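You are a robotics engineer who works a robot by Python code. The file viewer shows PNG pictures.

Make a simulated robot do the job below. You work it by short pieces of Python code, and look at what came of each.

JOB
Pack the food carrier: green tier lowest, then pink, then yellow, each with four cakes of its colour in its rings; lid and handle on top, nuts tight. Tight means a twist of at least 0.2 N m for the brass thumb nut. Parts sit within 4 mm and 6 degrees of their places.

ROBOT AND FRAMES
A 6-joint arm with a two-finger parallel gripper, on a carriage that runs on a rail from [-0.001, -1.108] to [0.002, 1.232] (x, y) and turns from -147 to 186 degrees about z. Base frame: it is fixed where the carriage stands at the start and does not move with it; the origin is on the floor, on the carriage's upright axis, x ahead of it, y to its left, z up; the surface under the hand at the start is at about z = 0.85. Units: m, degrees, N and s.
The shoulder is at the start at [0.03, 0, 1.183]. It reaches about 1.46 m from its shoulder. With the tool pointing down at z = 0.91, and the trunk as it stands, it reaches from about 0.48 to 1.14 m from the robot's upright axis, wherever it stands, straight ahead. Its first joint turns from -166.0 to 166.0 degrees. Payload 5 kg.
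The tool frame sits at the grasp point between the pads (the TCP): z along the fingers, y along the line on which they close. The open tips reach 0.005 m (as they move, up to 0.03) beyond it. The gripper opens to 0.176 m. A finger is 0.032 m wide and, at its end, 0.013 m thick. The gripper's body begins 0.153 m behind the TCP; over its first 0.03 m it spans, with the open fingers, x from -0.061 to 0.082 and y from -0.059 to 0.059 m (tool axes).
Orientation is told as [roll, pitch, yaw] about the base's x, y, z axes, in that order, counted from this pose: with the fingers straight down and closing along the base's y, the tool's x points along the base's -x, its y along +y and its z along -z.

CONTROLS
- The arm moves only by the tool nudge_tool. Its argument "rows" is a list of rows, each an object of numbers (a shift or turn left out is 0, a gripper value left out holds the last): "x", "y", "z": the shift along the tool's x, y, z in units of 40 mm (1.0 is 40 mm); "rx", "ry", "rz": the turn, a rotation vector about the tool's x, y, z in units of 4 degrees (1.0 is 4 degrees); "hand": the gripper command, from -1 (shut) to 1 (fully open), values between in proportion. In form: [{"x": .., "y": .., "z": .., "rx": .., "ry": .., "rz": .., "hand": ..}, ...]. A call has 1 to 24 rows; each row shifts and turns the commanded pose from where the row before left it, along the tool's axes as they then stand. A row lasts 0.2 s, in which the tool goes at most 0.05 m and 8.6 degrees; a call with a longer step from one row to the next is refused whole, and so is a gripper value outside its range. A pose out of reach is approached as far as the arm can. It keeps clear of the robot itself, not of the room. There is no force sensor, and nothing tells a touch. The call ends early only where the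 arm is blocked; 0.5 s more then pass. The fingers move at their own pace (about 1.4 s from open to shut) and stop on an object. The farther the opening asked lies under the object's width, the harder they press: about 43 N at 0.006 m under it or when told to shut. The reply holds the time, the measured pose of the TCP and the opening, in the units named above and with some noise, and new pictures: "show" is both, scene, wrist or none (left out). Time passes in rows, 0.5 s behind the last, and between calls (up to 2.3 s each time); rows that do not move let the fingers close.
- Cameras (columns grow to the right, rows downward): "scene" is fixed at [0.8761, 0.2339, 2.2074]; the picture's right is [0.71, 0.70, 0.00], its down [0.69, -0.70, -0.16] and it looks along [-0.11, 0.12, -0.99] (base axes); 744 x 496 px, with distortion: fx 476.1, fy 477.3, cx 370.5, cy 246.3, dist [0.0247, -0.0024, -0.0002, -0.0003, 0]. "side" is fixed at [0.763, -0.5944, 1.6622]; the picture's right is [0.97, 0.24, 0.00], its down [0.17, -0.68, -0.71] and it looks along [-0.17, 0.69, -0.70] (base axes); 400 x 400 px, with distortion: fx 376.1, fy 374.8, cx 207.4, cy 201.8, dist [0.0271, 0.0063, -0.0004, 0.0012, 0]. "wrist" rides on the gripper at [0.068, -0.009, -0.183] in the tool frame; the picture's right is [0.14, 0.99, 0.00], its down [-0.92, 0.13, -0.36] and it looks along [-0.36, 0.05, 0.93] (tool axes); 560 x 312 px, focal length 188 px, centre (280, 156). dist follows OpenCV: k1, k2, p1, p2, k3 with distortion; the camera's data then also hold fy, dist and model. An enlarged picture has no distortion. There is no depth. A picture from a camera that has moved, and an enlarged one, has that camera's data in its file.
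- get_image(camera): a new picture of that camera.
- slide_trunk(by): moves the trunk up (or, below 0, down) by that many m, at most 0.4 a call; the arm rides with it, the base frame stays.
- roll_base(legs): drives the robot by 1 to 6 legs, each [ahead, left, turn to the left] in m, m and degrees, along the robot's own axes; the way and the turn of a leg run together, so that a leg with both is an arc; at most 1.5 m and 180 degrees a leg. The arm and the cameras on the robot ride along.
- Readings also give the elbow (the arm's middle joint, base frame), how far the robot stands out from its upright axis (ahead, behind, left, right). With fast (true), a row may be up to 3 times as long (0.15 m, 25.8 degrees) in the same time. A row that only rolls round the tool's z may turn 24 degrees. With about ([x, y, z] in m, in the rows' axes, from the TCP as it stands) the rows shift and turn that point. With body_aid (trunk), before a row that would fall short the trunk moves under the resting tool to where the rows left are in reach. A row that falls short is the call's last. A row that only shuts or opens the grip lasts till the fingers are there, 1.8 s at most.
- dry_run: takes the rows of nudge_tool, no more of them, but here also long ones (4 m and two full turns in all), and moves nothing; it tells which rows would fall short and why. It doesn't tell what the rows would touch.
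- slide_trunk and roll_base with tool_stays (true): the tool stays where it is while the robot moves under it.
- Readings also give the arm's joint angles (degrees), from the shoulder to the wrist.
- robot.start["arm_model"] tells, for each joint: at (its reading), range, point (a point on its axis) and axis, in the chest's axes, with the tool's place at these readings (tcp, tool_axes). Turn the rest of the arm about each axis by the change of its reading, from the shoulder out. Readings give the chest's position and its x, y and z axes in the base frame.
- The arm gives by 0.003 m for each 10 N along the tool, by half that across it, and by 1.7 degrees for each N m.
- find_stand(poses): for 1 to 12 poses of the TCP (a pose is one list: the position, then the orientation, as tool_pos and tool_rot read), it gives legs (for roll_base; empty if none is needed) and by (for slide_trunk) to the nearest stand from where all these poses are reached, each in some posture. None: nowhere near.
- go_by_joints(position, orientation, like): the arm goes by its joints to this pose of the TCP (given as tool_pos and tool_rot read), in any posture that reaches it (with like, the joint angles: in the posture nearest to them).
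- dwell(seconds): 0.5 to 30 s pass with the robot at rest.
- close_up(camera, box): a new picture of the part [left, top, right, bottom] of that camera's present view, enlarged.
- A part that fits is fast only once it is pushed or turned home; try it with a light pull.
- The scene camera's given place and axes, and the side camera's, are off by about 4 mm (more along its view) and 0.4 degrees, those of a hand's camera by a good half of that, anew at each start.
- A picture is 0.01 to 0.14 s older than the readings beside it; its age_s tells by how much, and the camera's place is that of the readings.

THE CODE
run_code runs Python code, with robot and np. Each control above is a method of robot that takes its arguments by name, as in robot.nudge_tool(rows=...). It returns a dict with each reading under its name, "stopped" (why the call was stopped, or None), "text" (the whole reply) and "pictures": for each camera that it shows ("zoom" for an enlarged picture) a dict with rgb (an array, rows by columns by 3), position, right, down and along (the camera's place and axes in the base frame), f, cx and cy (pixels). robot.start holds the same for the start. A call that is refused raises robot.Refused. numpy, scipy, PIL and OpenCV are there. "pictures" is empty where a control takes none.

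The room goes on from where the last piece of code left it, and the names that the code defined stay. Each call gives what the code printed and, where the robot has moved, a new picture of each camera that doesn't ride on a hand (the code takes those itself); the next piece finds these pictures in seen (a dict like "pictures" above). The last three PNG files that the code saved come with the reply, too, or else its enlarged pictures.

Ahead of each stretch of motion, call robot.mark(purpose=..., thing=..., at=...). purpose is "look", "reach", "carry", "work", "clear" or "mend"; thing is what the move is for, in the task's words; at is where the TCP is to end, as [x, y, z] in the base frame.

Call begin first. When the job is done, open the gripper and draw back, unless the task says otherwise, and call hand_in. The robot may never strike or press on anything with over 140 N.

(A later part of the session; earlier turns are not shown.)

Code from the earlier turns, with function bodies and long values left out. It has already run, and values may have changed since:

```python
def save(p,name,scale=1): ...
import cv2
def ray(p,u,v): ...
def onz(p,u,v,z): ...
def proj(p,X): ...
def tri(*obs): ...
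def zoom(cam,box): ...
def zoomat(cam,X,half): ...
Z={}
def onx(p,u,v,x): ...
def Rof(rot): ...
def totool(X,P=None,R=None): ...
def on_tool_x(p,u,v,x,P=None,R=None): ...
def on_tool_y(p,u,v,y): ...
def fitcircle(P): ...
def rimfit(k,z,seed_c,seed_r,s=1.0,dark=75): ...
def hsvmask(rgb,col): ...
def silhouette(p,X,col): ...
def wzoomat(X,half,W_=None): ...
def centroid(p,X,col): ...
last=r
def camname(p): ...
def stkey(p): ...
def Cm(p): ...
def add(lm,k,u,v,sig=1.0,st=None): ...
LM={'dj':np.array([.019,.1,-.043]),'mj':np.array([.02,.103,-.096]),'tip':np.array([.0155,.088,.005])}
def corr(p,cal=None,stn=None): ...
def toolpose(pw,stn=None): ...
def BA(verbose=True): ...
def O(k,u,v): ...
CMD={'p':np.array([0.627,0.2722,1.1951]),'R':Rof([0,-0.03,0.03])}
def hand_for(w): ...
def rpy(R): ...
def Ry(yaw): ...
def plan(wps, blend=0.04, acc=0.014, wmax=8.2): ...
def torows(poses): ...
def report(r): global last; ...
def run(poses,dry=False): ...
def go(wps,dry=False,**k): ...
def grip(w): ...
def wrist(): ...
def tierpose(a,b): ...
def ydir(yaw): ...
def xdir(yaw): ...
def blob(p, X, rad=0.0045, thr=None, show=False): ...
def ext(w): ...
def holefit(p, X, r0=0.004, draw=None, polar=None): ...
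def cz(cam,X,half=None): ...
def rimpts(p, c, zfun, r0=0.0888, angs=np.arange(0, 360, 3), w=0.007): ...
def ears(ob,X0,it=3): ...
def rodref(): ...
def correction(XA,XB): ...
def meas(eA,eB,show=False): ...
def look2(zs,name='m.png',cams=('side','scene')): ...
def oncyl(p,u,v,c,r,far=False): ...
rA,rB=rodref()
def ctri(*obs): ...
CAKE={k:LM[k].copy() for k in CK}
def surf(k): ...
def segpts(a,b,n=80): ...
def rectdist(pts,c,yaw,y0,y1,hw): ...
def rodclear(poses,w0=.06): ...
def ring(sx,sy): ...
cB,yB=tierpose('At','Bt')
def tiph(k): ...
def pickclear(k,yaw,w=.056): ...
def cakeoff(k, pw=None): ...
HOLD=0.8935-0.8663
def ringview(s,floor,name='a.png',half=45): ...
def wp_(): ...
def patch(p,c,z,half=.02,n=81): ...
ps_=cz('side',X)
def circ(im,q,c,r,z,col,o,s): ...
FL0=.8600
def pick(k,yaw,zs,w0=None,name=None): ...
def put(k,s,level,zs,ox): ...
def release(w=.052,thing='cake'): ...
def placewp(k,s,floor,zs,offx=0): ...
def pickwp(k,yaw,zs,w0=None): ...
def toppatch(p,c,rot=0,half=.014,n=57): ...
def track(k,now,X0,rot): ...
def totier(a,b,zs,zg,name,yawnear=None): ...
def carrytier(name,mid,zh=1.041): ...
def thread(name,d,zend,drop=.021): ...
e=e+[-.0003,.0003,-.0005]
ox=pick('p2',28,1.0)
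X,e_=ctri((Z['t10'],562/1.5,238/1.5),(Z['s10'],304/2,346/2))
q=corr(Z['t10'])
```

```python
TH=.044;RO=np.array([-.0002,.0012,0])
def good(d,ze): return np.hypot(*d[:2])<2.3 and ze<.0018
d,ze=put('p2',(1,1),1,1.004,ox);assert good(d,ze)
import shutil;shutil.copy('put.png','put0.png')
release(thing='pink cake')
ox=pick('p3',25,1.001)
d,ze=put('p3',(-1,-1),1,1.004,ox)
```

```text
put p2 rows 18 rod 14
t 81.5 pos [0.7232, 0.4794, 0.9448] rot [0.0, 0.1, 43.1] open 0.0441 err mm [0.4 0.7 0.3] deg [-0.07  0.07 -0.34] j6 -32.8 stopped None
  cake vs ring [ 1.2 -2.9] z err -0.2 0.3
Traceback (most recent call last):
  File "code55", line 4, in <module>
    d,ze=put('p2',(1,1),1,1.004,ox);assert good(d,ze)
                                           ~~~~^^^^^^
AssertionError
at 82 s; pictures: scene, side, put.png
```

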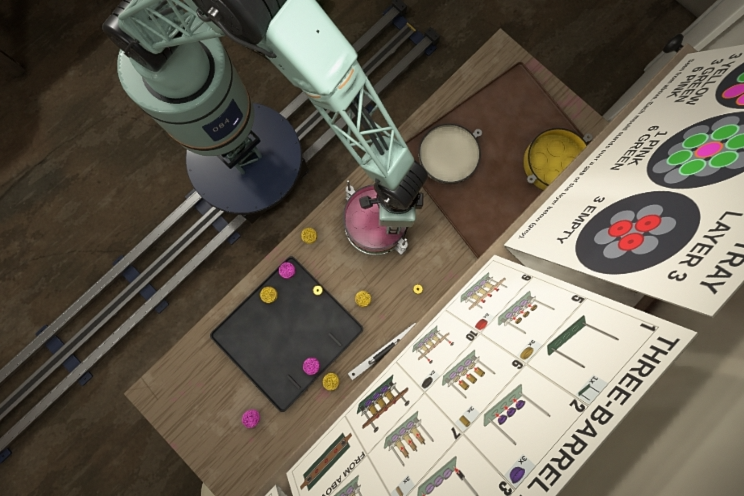

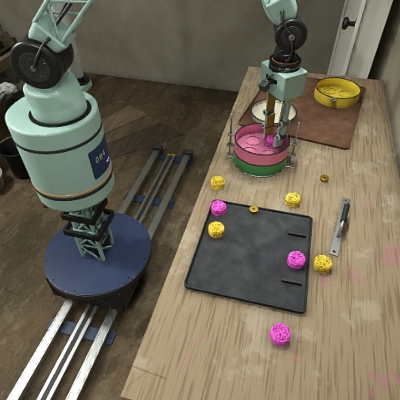

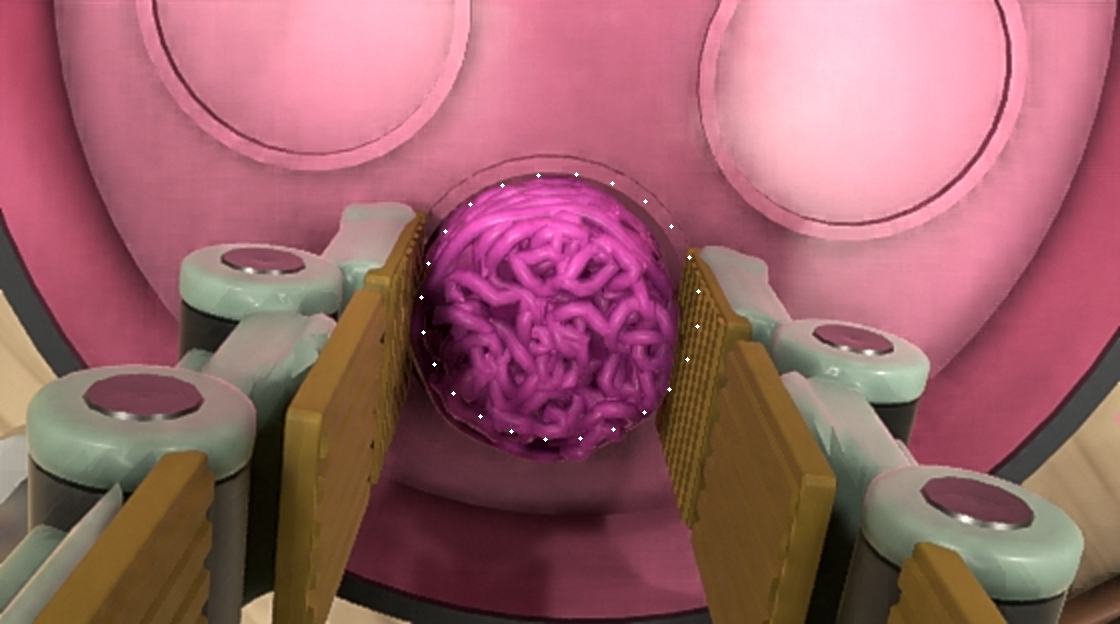

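```python
release(thing='pink cake')
ringview((1,1),FL0+TH-.0025,'put0.png')
ox=pick('p3',25,1.001)
X=np.array([cB[0],cB[1],.915]);Z['t11']=cz('scene',X);save(Z['t11'],'a.png',1.5)
```

```text
t 82.3 pos [0.7223, 0.4786, 0.9434] rot [0.0, 0.1, 43.1] open 0.0514 err mm [-0.5 -0.1 -1.1] deg [-0.07  0.07 -0.34] j6 -32.8 stopped None
pick p3 rows 17 rod 14 clear 26
t 86.1 pos [0.846, 0.0356, 0.8953] rot [-0.1, 0.0, 25.0] open 0.0576 err mm [1.1 0.4 0.2] deg [-0.09 -0.04  0.  ] j6 -46.1 stopped None
  offset by map [ 1.2  2.  27.3] by outline [ 0.7  1.6 27.3] 19889
t 87.3 pos [0.8459, 0.0357, 0.8955] rot [-0.1, 0.0, 25.0] open 0.0438 err mm [1.  0.5 0.4] deg [-0.09 -0.04  0.  ] j6 -46.0 stopped None
at 87 s; pictures: scene, side, put0.png, pick.png, a.png
```

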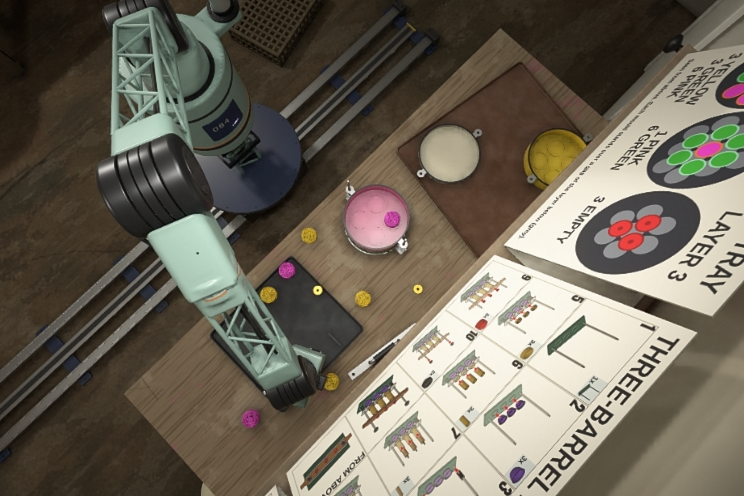

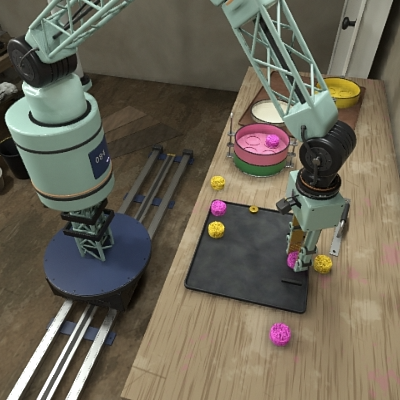

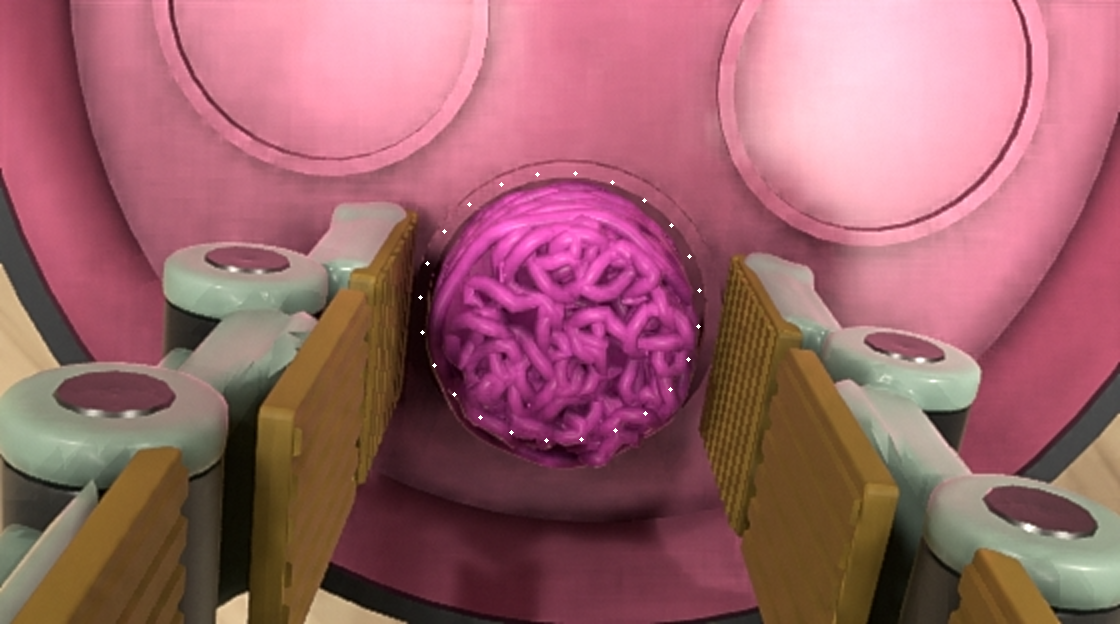

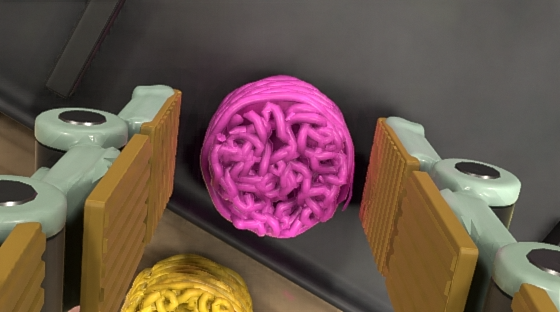

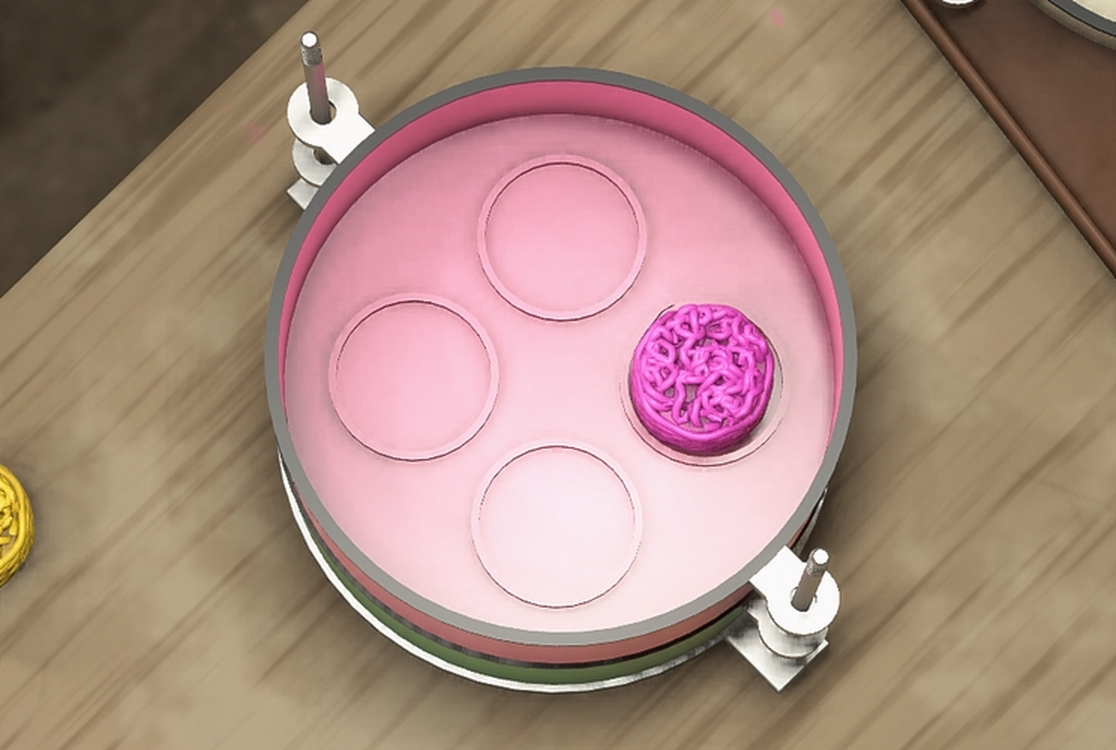

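```python
def checkc(k,s,rot,level):
    X=np.array([cB[0],cB[1],.875+TH*level]);now=(cz('scene',X),cz('side',X))
    X0=ring(*s)+RO;X0[2]=.881+TH*level;X,e,sc=track(k,now,X0,rot);print('check',k,((X-X0)*1000)[:2].round(1),'z over expected',round((X[2]-.8717-TH*level)*1000,1),e,sc);return now
checkc('p2',(1,1),15,1)
def good(d,ze,s):
    d2=(np.array(last['tool_pos'])+Rof(last['tool_rot'])@[ox,0,HOLD]-ring(*s)-RO)*1000
    m=(d+d2)[:2]/2;print('  mean offset',m.round(1));return np.hypot(*m)<2.0 and ze<.0015
d,ze=put('p3',(-1,-1),1,1.004,ox);assert good(d,ze,(-1,-1))
shutil.copy('put.png','put0.png')
release(thing='pink cake')
ox=pick('p4',88,1.001)
```

```text
check p2 [-0.7 -1.1] z over expected 0.1 [0.2, 0.2] [np.float64(0.92), np.float64(0.82)]
put p3 rows 17 rod 13
t 91.1 pos [0.6576, 0.4155, 0.9437] rot [0.0, 0.0, 43.5] open 0.0438 err mm [ 1.2 -0.3 -0.8] deg [0.   0.   0.06] j6 -37.5 stopped None
  cake vs ring [-0.4 -0.7] z err 0.1 -0.8
  mean offset [ 0.1 -0.7]
Traceback (most recent call last):
  File "code57", line 10, in <module>
    shutil.copy('put.png','put0.png')
    ^^^^^^
NameError: name 'shutil' is not defined. Did you forget to import 'shutil'?
at 91 s; pictures: scene, side, put.png
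```

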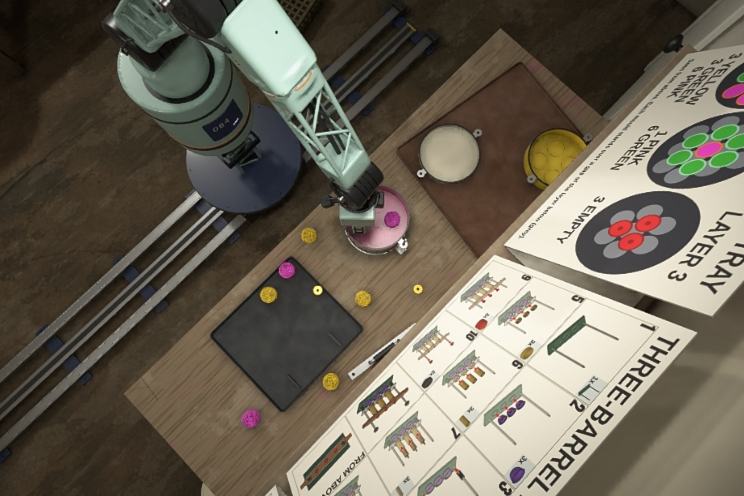

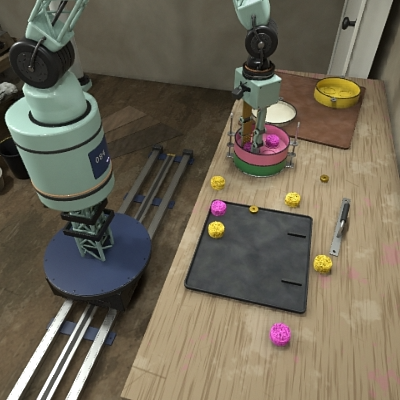

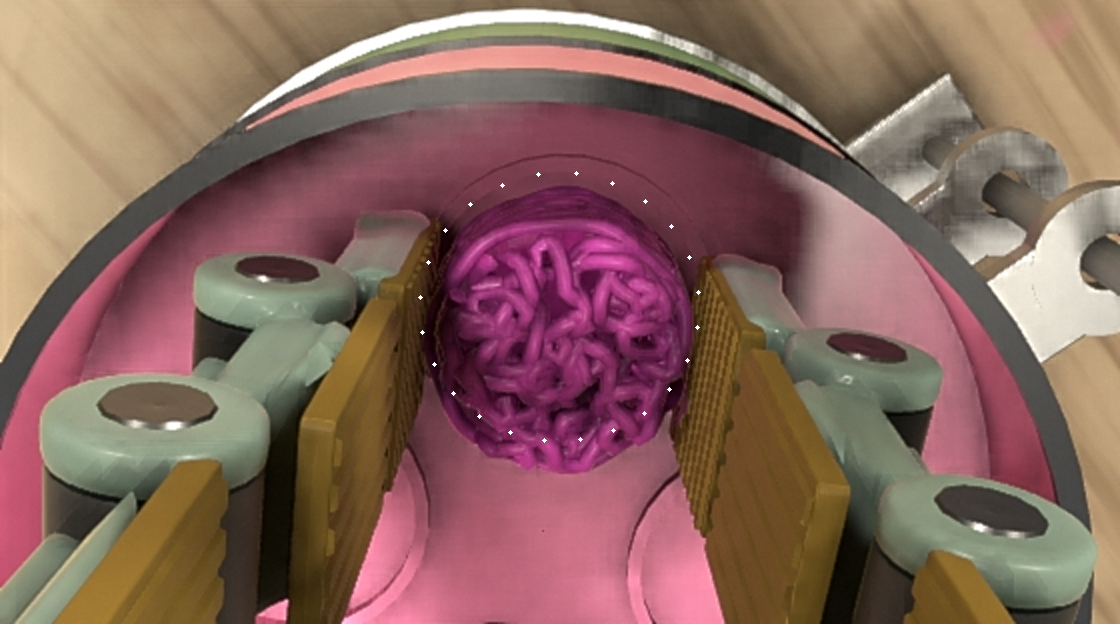

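```python
import shutil
release(thing='pink cake')
ox=pick('p4',88,1.001)
d,ze=put('p4',(-1,1),1,1.004,ox);print(good(d,ze,(-1,1)))
```

```text
t 91.9 pos [0.6575, 0.4151, 0.9432] rot [0.1, 0.1, 43.5] open 0.0516 err mm [ 1.1 -0.7 -1.3] deg [0.   0.14 0.06] j6 -37.7 stopped None
pick p4 rows 20 rod 13 clear 52
t 96.3 pos [0.8279, -0.1769, 0.8867] rot [0.1, 0.1, 88.1] open 0.0577 err mm [ 1.1 -0.8 -0.3] deg [-0.1  0.1  0.1] j6 -121.7 stopped None
  offset by map [-0.9  0.3 26.3] by outline [-1.7  0.6 26.3] 19685
t 96.9 pos [0.8279, -0.1769, 0.8871] rot [0.1, 0.1, 88.1] open 0.0432 err mm [ 1.1 -0.8  0.1] deg [-0.1  0.1  0.1] j6 -121.7 stopped None
put p4 rows 23 rod 14
t 101.9 pos [0.6583, 0.4791, 0.9413] rot [-0.2, -0.1, 133.4] open 0.0432 err mm [-0.  -0.3 -1.2] deg [ 0.21 -0.08 -0.04] j6 -122.0 stopped None
  cake vs ring [ 1.1 -0.6] z err -2.0 -1.2
  mean offset [ 0.3 -0.5]
True
at 102 s; pictures: scene, side, pick.png, put.png
```

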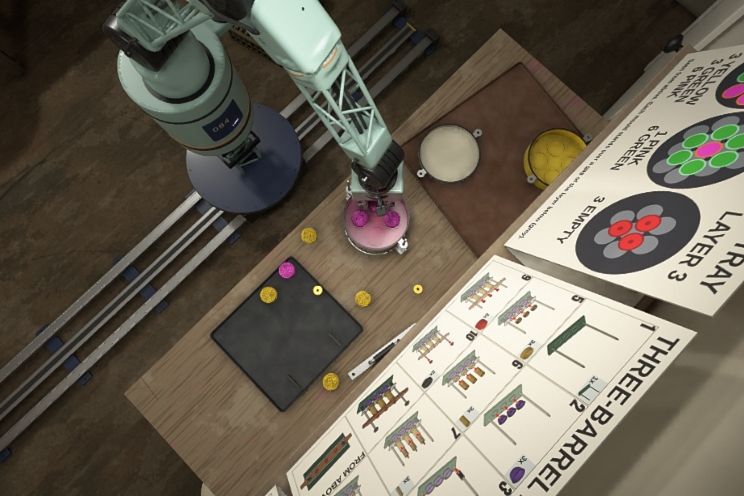

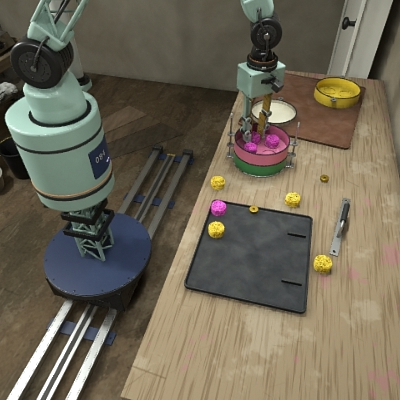

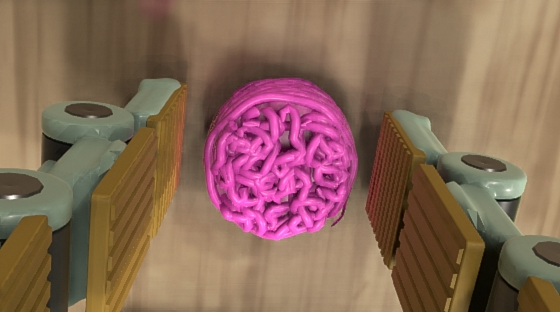

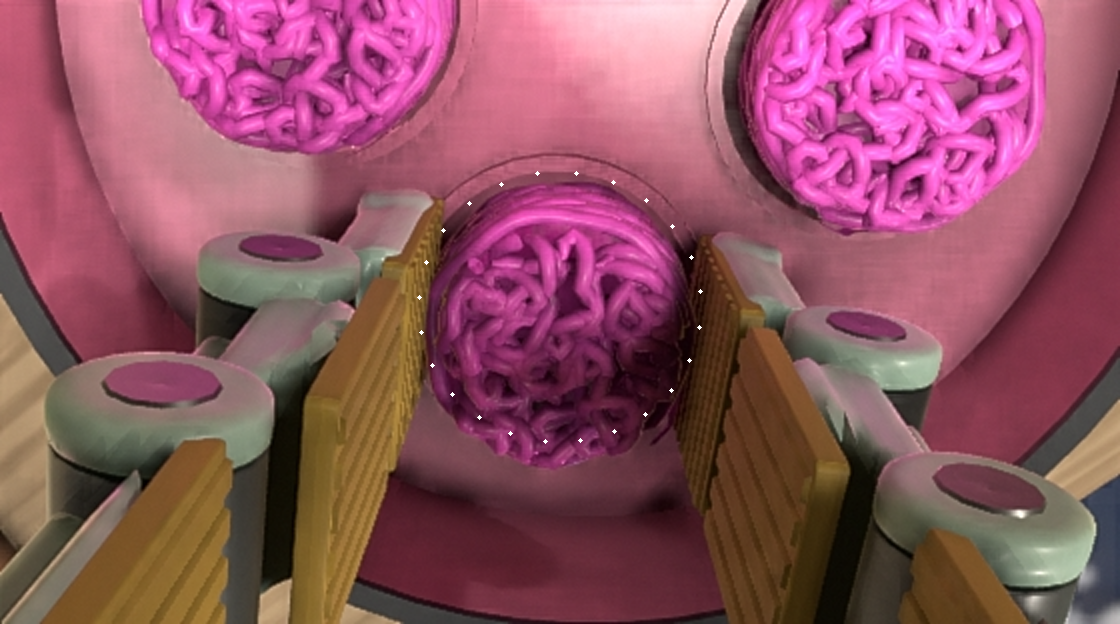

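```python
STACK=[0.9406]
def stackclear(poses,below=.040):
    # least gap between hand (with a cake) and the stack's outside, while not yet over it
    P=np.array([CMD['p']]+[p for p,_,_ in poses]);P=np.vstack([np.linspace(P[i],P[i+1],6) for i in range(len(P)-1)])
    rr=np.linalg.norm(P[:,:2]-cB[:2],axis=1);m=rr>.062
    dh=np.maximum(rr-.091-.05,0);dz=np.maximum(P[:,2]-below-STACK[0],0)
    return round(np.hypot(dh,dz)[m].min()*1000)
def placewp(k,s,floor,zs,offx=0):
    yaw=yB+(45 if s[0]*s[1]>0 else -45);p=CMD['p'];y0=rpy(CMD['R'])[2]
    if abs(yaw+180-y0)<abs(yaw-y0) and yaw<0:yaw+=180
    t=ring(*s)+RO+offx*xdir(yaw);t[2]=p[2]-surf(k)+floor+.0003
    up=p+[0,0,.045]
    if p[1]>.15:up[2]=zs-(.025 if p[1]<.2 else 0)
    mid=np.array([np.clip(t[0]+.3*(p[0]-t[0]),.66,.72),.335 if p[1]>.2 else .31,zs+.004])
    return [(up,None,.03),(mid,yaw,.048),([t[0],t[1],zs],yaw,.04),(t+[0,0,.012],yaw,.022),(t,yaw,.007)],t
def pickwp(k,yaw,zs,w0=None):
    c=CAKE[k];g=np.array([c[0],c[1],surf(k)+tiph(k)+.0302]);p=CMD['p']
    mid=np.array([np.clip(p[0]+.3*(c[0]-p[0]),.66,.72),.335 if c[1]>.2 else .32,zs])
    y0=rpy(CMD['R'])[2];up=g+[0,0,.045]
    if c[1]>.15:up[2]=zs-(.035 if c[1]<.2 else .005)
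    return [([p[0],p[1],zs],None,.03,w0),(mid,y0+(yaw-y0)*.2,.048,.058),(up,yaw,.048),(g+[0,0,.02],yaw,.035),(g,yaw,.018)],g
_rod=rodclear
def rodclear(ps):
    sc=stackclear(ps);print('  stack gap',sc);assert sc>=12;return _rod(ps)
_plan=plan
def plan(wps,blend=0.04,**k):
    if hasattr(blend,'__len__'):blend=list(blend)+[0]*(len(wps)-len(blend))
    return _plan(wps,blend=blend,**k)
release(thing='pink cake')
ox=pick('p1',120,1.001)
d,ze=put('p1',(1,-1),1,1.004,ox);print(good(d,ze,(1,-1)))
```

```text
t 102.4 pos [0.6582, 0.4791, 0.9414] rot [-0.2, -0.1, 133.4] open 0.0521 err mm [-0.1 -0.3 -1.1] deg [ 0.21 -0.08 -0.04] j6 -122.0 stopped None
  stack gap 16
pick p1 rows 14 rod 14 clear 40
t 105.7 pos [0.6072, 0.1711, 0.895] rot [0.1, 0.0, 119.9] open 0.058 err mm [ 0.3  0.5 -0.1] deg [-0.05  0.09 -0.1 ] j6 -136.7 stopped None
  offset by map [ 0.7  0.3 29.6] by outline [-1.5 -0.4 29.6] 19469
t 106.4 pos [0.6069, 0.1714, 0.8947] rot [0.1, 0.0, 119.9] open 0.0428 err mm [ 0.   0.8 -0.4] deg [-0.05  0.09 -0.1 ] j6 -136.6 stopped None
  stack gap 24
put p1 rows 15 rod 14
t 109.7 pos [0.7214, 0.4133, 0.9437] rot [0.1, -0.2, 133.4] open 0.0428 err mm [ 0.3  0.2 -0.8] deg [ 0.08  0.21 -0.04] j6 -128.2 stopped None
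  cake vs ring [-1.3  1. ] z err -0.1 -0.8
  mean offset [-0.8  0.5]
True
at 110 s; pictures: scene, side, pick.png, put.png
```

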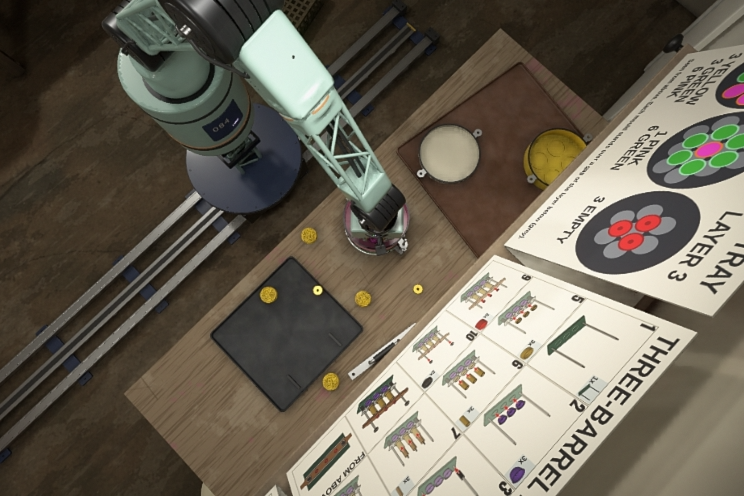

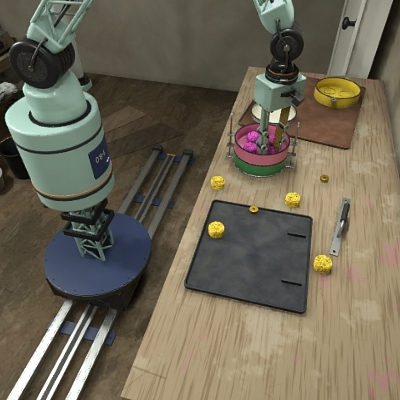

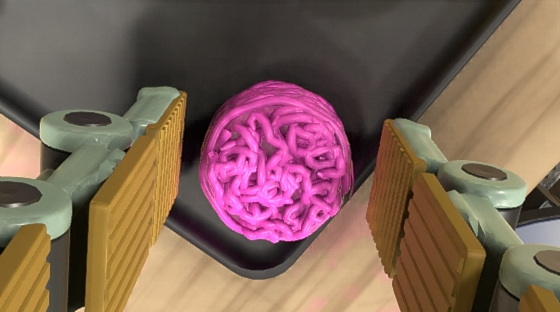

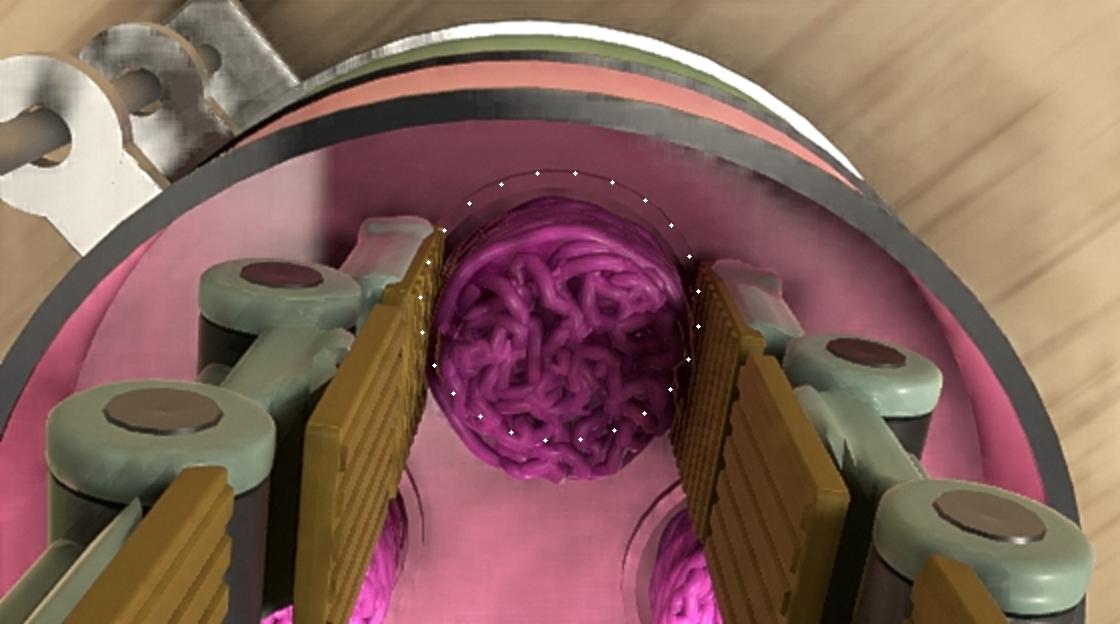

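```python
release(thing='pink cake')
totier('Yn','Yf',1.003,.9015,'yellow tier')
for k,s,rot in[('p2',(1,1),15),('p3',(-1,-1),18.5),('p4',(-1,1),45.3),('p1',(1,-1),13.5)]:now=checkc(k,s,rot,1)
save(now[0],'b.png',1.5);save(now[1],'c.png',2);print('rods',proj(corr(now[0]),[rA,rB])*1.5)
```

```text
t 110.5 pos [0.7201, 0.4136, 0.9429] rot [0.1, -0.1, 133.4] open 0.0519 err mm [-1.   0.5 -1.6] deg [ 0.    0.14 -0.04] j6 -128.0 stopped None
  stack gap 19
rows 20 rod 14 [0.8515 0.9608 0.9015] 80.67067202241333
t 115.0 pos [0.8506, 0.9602, 0.9] rot [0.0, 0.1, 80.5] open 0.0237 err mm [-0.9 -0.6 -1.5] deg [-0.1   0.02 -0.17] j6 -43.9 stopped None
ear in tool [ 0.1046 -0.0883  0.0043] (np.float64(0.004191528047244202), 1.0) far [-0.1075 -0.0874  0.0039]
check p2 [-0.5 -1.2] z over expected 0.2 [0.5, 0.5] [np.float64(0.9), np.float64(0.81)]
check p3 [ 0.4 -0.1] z over expected 0.5 [0.2, 0.2] [np.float64(0.92), np.float64(0.89)]
check p4 [0.4 0.2] z over expected 0.6 [0.7, 0.7] [np.float64(0.87), np.float64(0.7)]
check p1 [-0.5 -0.1] z over expected 0.2 [0.5, 0.5] [np.float64(0.92), np.float64(0.8)]
rods [[309.0058  41.3255]
 [819.6476 557.7896]]
at 115 s; pictures: scene, side, a.png, b.png, c.png
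```

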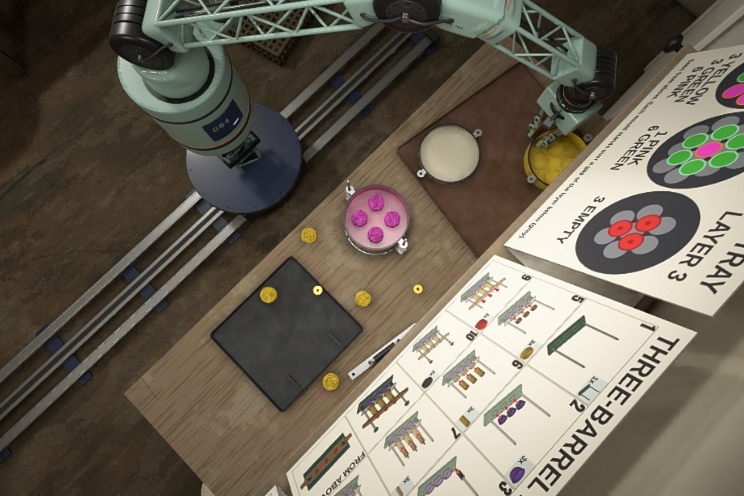

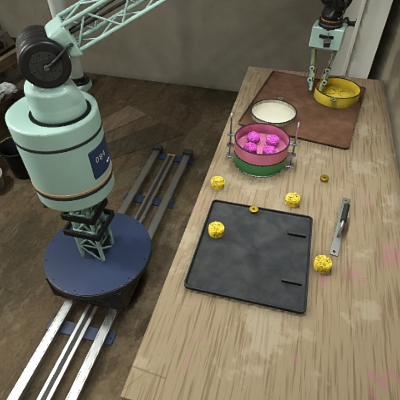

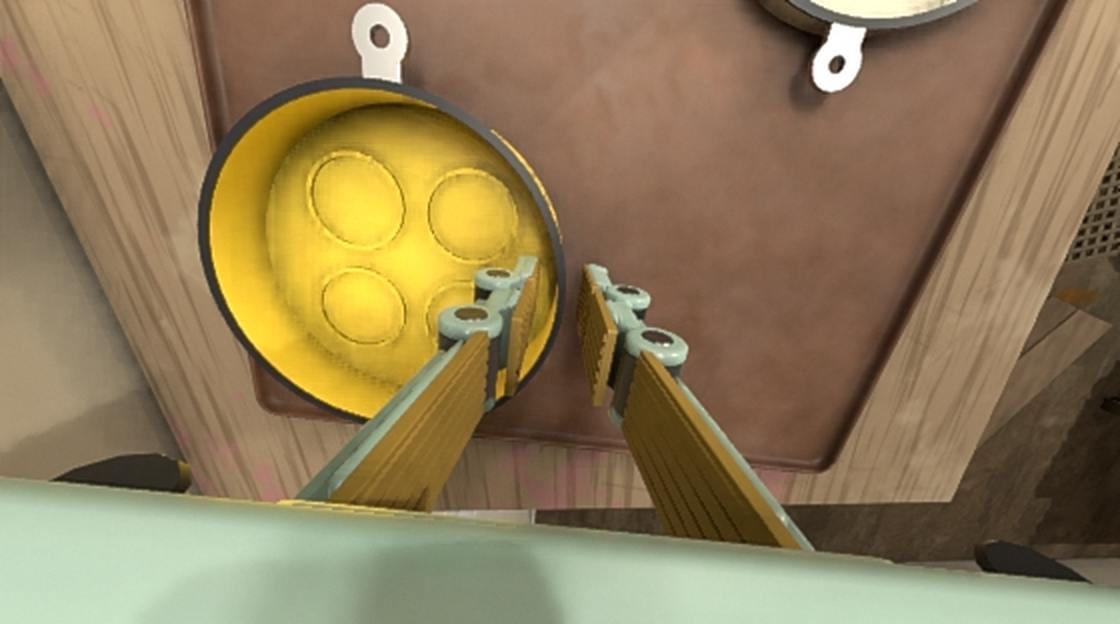

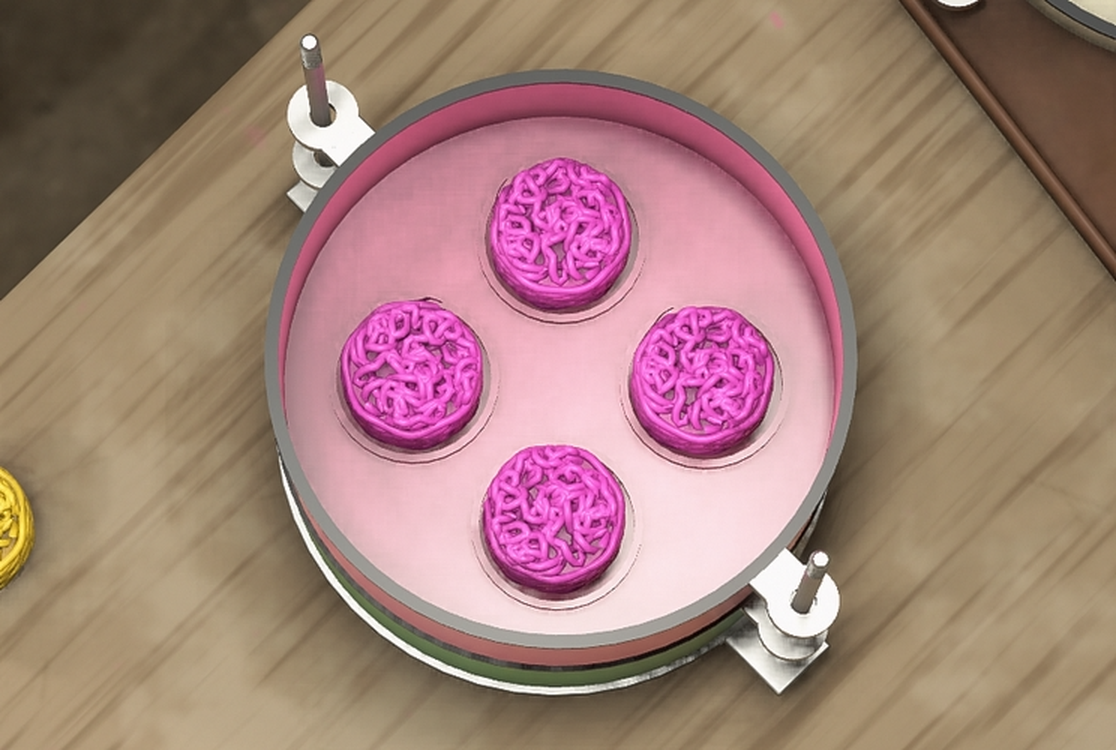

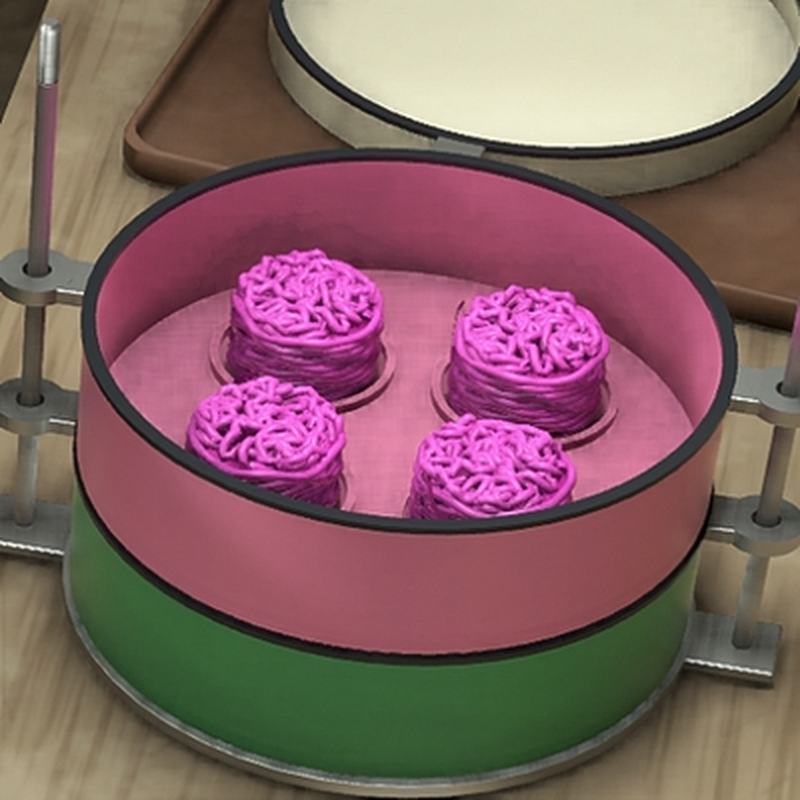

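```python
r=grip(0);assert .004<r['opening']<.008
pw=wrist();tp,tR=toolpose(pw);h=holefit(cz('wrist',LM['Yn']),LM['Yn']);E=tR.T@(h[1]-tp);print('ear in tool',E,h[2:])
def carrytier(name,mid,zh=1.041,dx=0,dy=0,dyaw=0,ztop=1.097):
    t=cB+.088*ydir(yB)+[-.0012+dx,.0019+dy,0];t[2]=zh;y0=rpy(CMD['R'])[2];yt=yB+.25+dyaw
    wp=[(CMD['p']+[0,0,.06],None,.03),(mid,yt+.42*(y0-yt),.042),([t[0],t[1],ztop],yt,.035),(t,yt,.016)]
    ps=plan(wp,blend=[.04,.06,.025]);print('rows',len(ps));robot.mark(purpose='carry',thing=name,at=t.tolist());run(ps)
carrytier('yellow tier',[.72,.70,1.092],dx=float(np.clip(E[0]-.1057,-.0015,.0015)))
a,b=meas(rA+[0,0,.012],rB+[0,0,.012],True)
```

```text
t 115.7 pos [0.852, 0.9613, 0.9004] rot [-0.1, 0.1, 80.6] open 0.0062 err mm [ 0.5  0.5 -1.1] deg [-0.11 -0.08 -0.07] j6 -44.0 stopped None
ear in tool [ 0.1059 -0.088   0.0041] (np.float64(0.004184415989476693), 1.0)
rows 20
t 120.2 pos [0.6914, 0.5355, 1.0398] rot [0.3, -0.1, -1.2] open 0.0059 err mm [ 0.  -0.3 -1.2] deg [ 0.3  -0.11  0.11] j6 16.6 stopped None
A off mm [-0.07  0.36 12.63] ([0.0, 0.0], [(np.float64(4.2), 0.7), (np.float64(4.12), 0.95)])
B off mm [ 0.2   0.15 13.29] ([0.0, 0.0], [(np.float64(4.1), 0.6833333333333333), (np.float64(4.09), 0.8833333333333333)])
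at 120 s; pictures: scene, side, m.png
```

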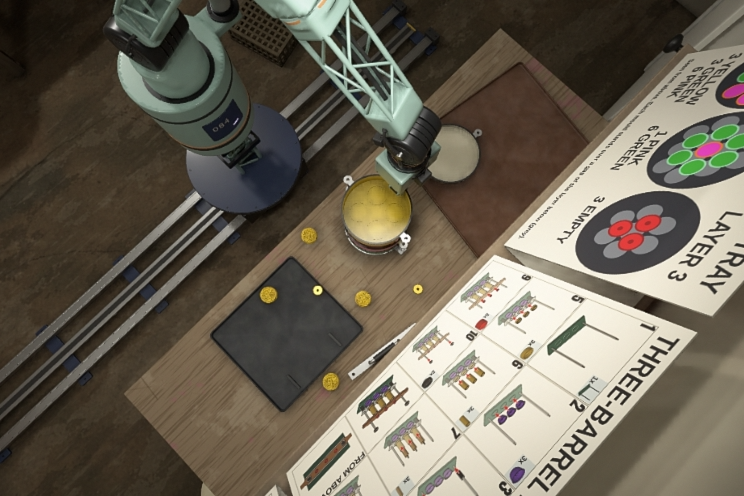

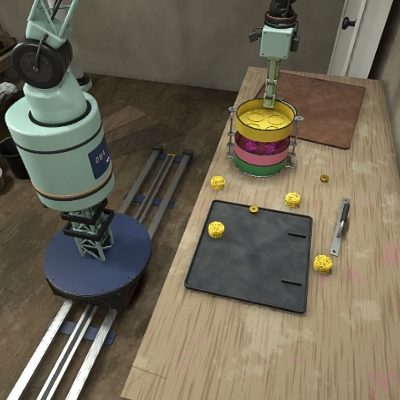

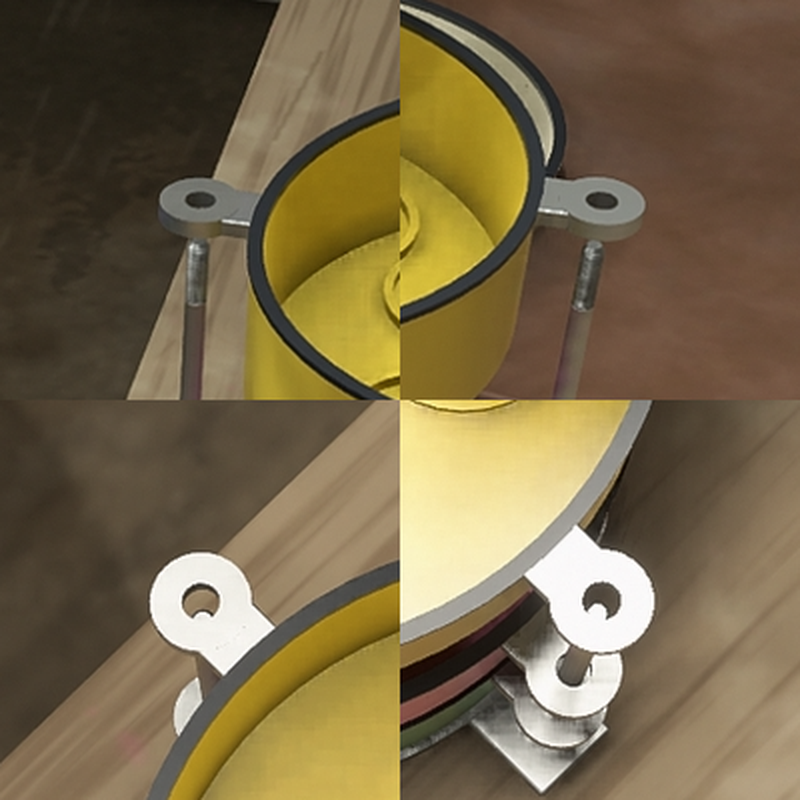

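```python
e=CMD['p'].copy();e[2]=.9897
robot.mark(purpose='carry',thing='yellow tier',at=e.tolist())
go([(CMD['p']-[0,0,.016],None,.005),(e+[0,0,.008],None,.012),(e,None,.005)],blend=0);wp_()
look2(.975)
X=np.array([cB[0],cB[1],.93]);save(cz('side',X,42),'a.png',2)
for k in('y1','y2','y3','y4'):print(k,[int(pickclear(k,y)*1000) for y in range(-90,91,15)])
```

```text
t 122.1 pos [0.6919, 0.5361, 0.9894] rot [-0.3, 0.0, -1.1] open 0.0059 err mm [ 0.5  0.3 -0.3] deg [-0.3   0.01  0.21] j6 17.4 stopped None
  cam-based tcp [0.6918 0.5341 0.9885] [-0.29 -0.06 -1.19] err [ 0.5 -1.7 -1.2]
y1 [59, 58, 51, 41, 33, 31, 34, 32, 31, 34, 40, 49, 59]
y2 [39, 29, 21, 15, 12, 12, 14, 12, 12, 15, 21, 29, 39]
y3 [87, 80, 78, 81, 79, 78, 82, 90, 100, 108, 106, 96, 87]
y4 [-4, -4, -4, -4, -4, -6, 0, 9, 1, -4, -4, -4, -4]
at 122 s; pictures: scene, side, m.png, a.png
```

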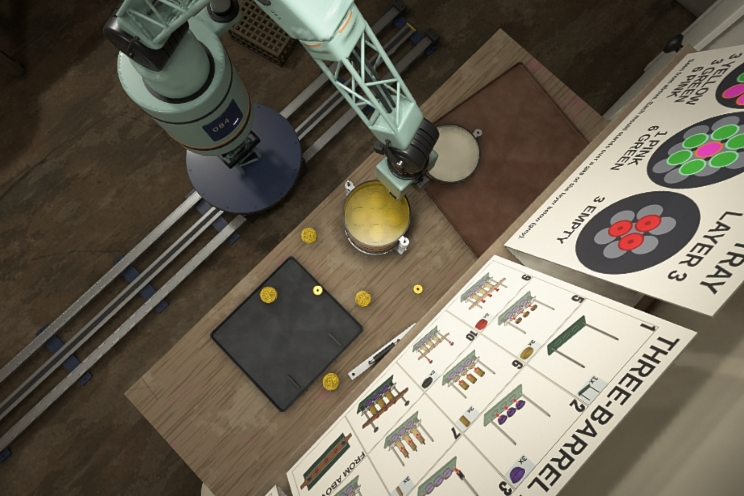

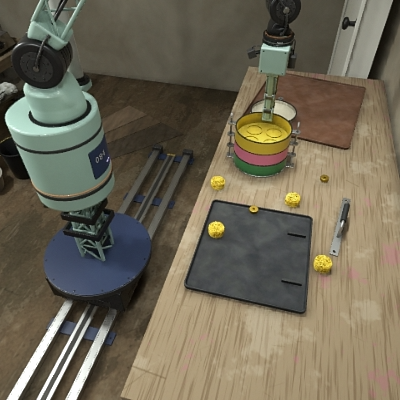

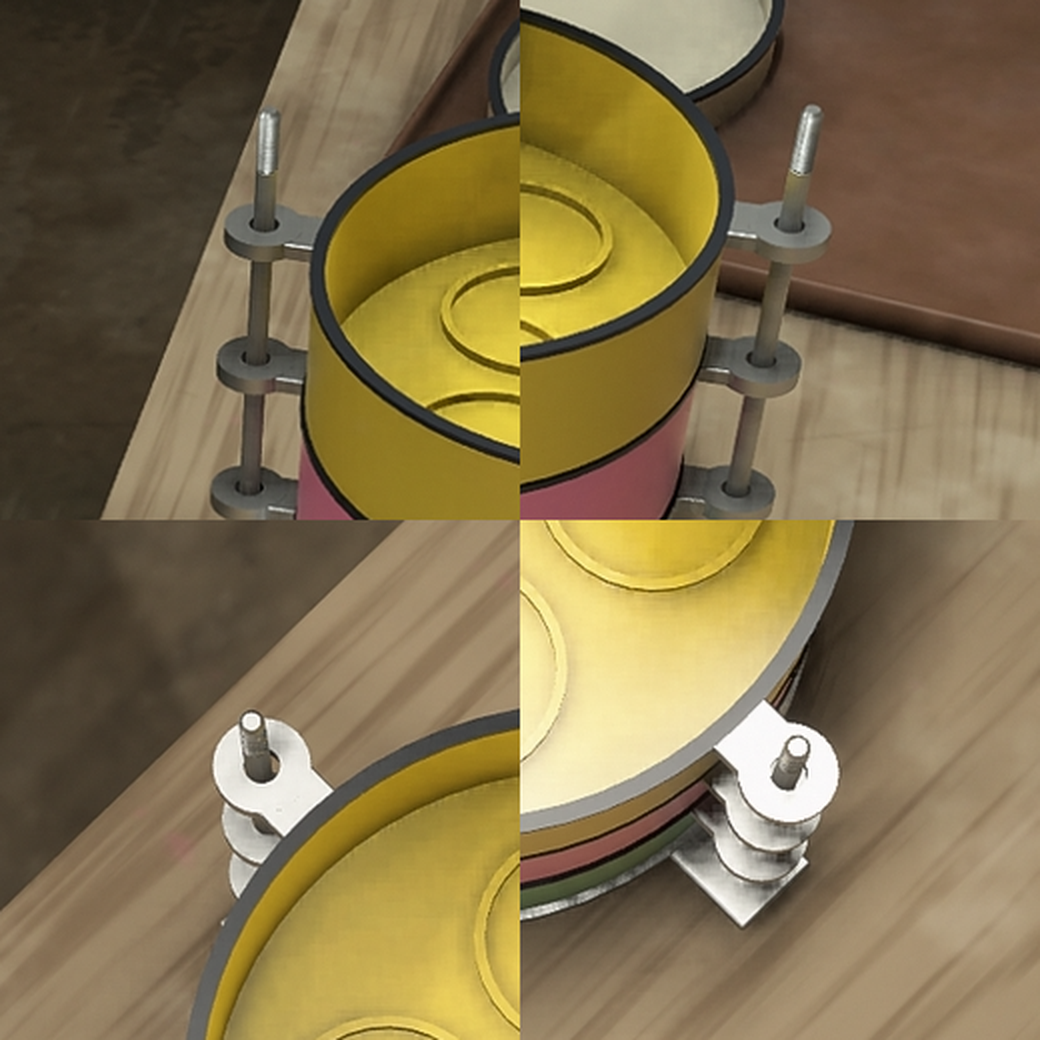

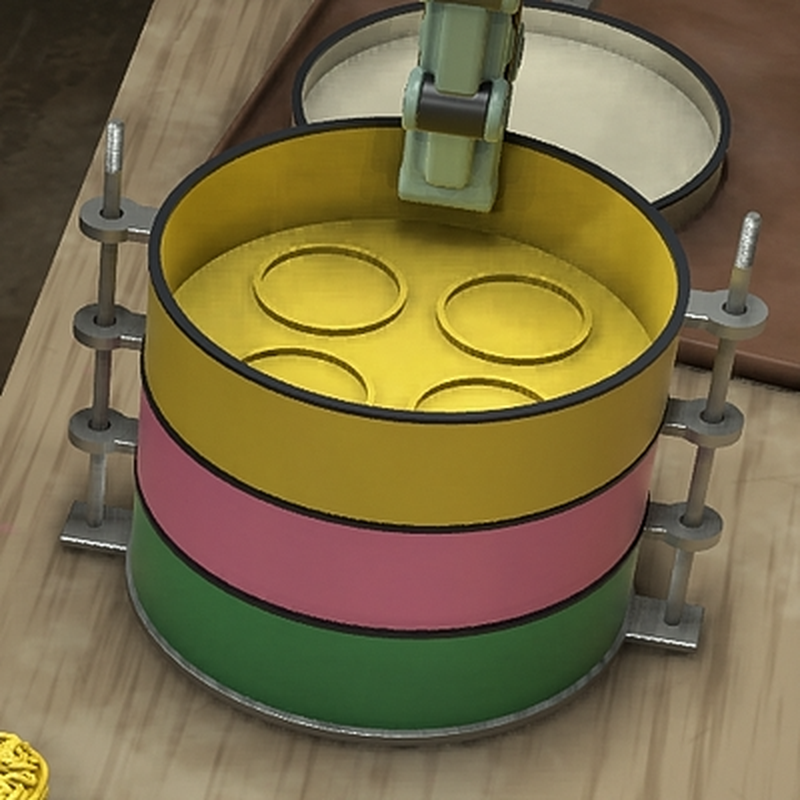

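```python
STACK[0]=.9846
_h=hsvmask
def hsvmask(rgb,col):
    if col!='y':return _h(rgb,col)
    h=cv2.cvtColor(np.asarray(rgb).astype('uint8'),cv2.COLOR_RGB2HSV).astype(int)
    return ((h[...,0]>20)&(h[...,0]<34)&(h[...,1]>140)&(h[...,2]>60)).astype('uint8')
release(.02,'yellow tier')
ox=pick('y4',15,1.045)
X=np.array([cB[0],cB[1],.96]);Z['t12']=cz('scene',X);Z['s12']=cz('side',X);save(Z['t12'],'a.png',1.5);save(Z['s12'],'b.png',2)
```

```text
t 122.9 pos [0.6914, 0.535, 0.9882] rot [-0.3, 0.1, -1.1] open 0.0197 err mm [ 0.  -0.8 -1.5] deg [-0.3   0.11  0.21] j6 17.4 stopped None
  stack gap 0
Traceback (most recent call last):
  File "code63", line 9, in <module>
    ox=pick('y4',15,1.045)
  File "code45", line 4, in pick
    wp,g=pickwp(k,yaw,zs,w0);ps=plan(wp,blend=[.025,.06,.025]);rc=rodclear(ps);print('pick',k,'rows',len(ps),'rod',rc,'clear',int(pickclear(k,yaw)*1000));assert rc>=8
                                                                  ~~~~~~~~^^^^
  File "code59", line 25, in rodclear
    sc=stackclear(ps);print('  stack gap',sc);assert sc>=12;return _rod(ps)
                                                     ^^^^^^
AssertionError
at 123 s; pictures: scene, side
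```

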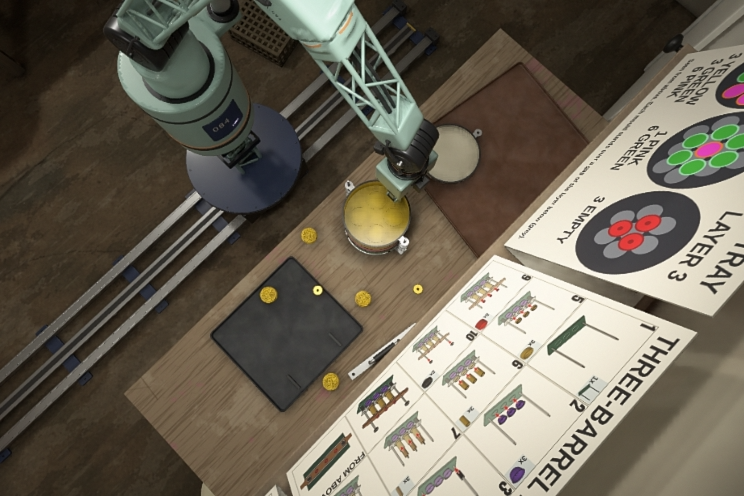

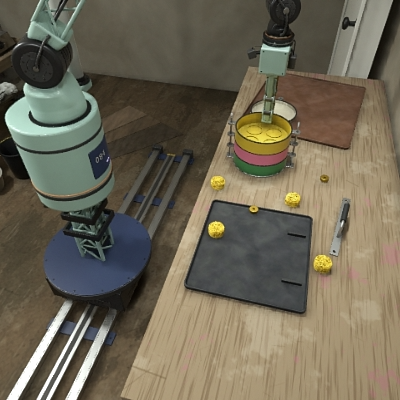

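```python
def stackclear(poses,below=None):
    below=below or (.040 if last['opening']<.046 and last['opening']>.04 else .031)
    P=np.array([CMD['p']]+[p for p,_,_ in poses]);P=np.vstack([np.linspace(P[i],P[i+1],6) for i in range(len(P)-1)])
    rr=np.linalg.norm(P[:,:2]-cB[:2],axis=1);m=(rr>.062)&(np.linalg.norm(P[:,:2]-P[0,:2],axis=1)>.004)
    dh=np.maximum(rr-.091-.05,0);dz=np.maximum(P[:,2]-below-STACK[0],0)
    return round(np.hypot(dh,dz)[m].min()*1000)
ox=pick('y4',15,1.045)
X=np.array([cB[0],cB[1],.96]);Z['t12']=cz('scene',X);Z['s12']=cz('side',X);save(Z['t12'],'a.png',1.5);save(Z['s12'],'b.png',2)
```

```text
stack gap 11
Traceback (most recent call last):
  File "code64", line 8, in <module>
    ox=pick('y4',15,1.045)
  File "code45", line 4, in pick
    wp,g=pickwp(k,yaw,zs,w0);ps=plan(wp,blend=[.025,.06,.025]);rc=rodclear(ps);print('pick',k,'rows',len(ps),'rod',rc,'clear',int(pickclear(k,yaw)*1000));assert rc>=8
                                                                  ~~~~~~~~^^^^
  File "code59", line 25, in rodclear
    sc=stackclear(ps);print('  stack gap',sc);assert sc>=12;return _rod(ps)
                                                     ^^^^^^
AssertionError
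at 123 s; pictures: none, as the robot has not moved
```

```python
ox=pick('y4',15,1.05)
X=np.array([cB[0],cB[1],.96]);Z['t12']=cz('scene',X);Z['s12']=cz('side',X);save(Z['t12'],'a.png',1.5);save(Z['s12'],'b.png',2)
```

```text
stack gap 18
pick y4 rows 18 rod 63 clear 9
t 127.0 pos [0.9126, 0.0433, 0.8875] rot [-0.2, 0.1, 15.1] open 0.0581 err mm [-0.4  0.1  0.5] deg [-0.22  0.04  0.1 ] j6 -34.0 stopped None
  offset by map [-1.8  0.8 26.7] by outline [-0.3  1.5 26.7] 18389
t 127.6 pos [0.9126, 0.0431, 0.8873] rot [-0.2, 0.1, 15.1] open 0.0428 err mm [-0.4 -0.1  0.3] deg [-0.22  0.04  0.1 ] j6 -34.0 stopped None
at 128 s; pictures: scene, side, pick.png, a.png, b.png
```

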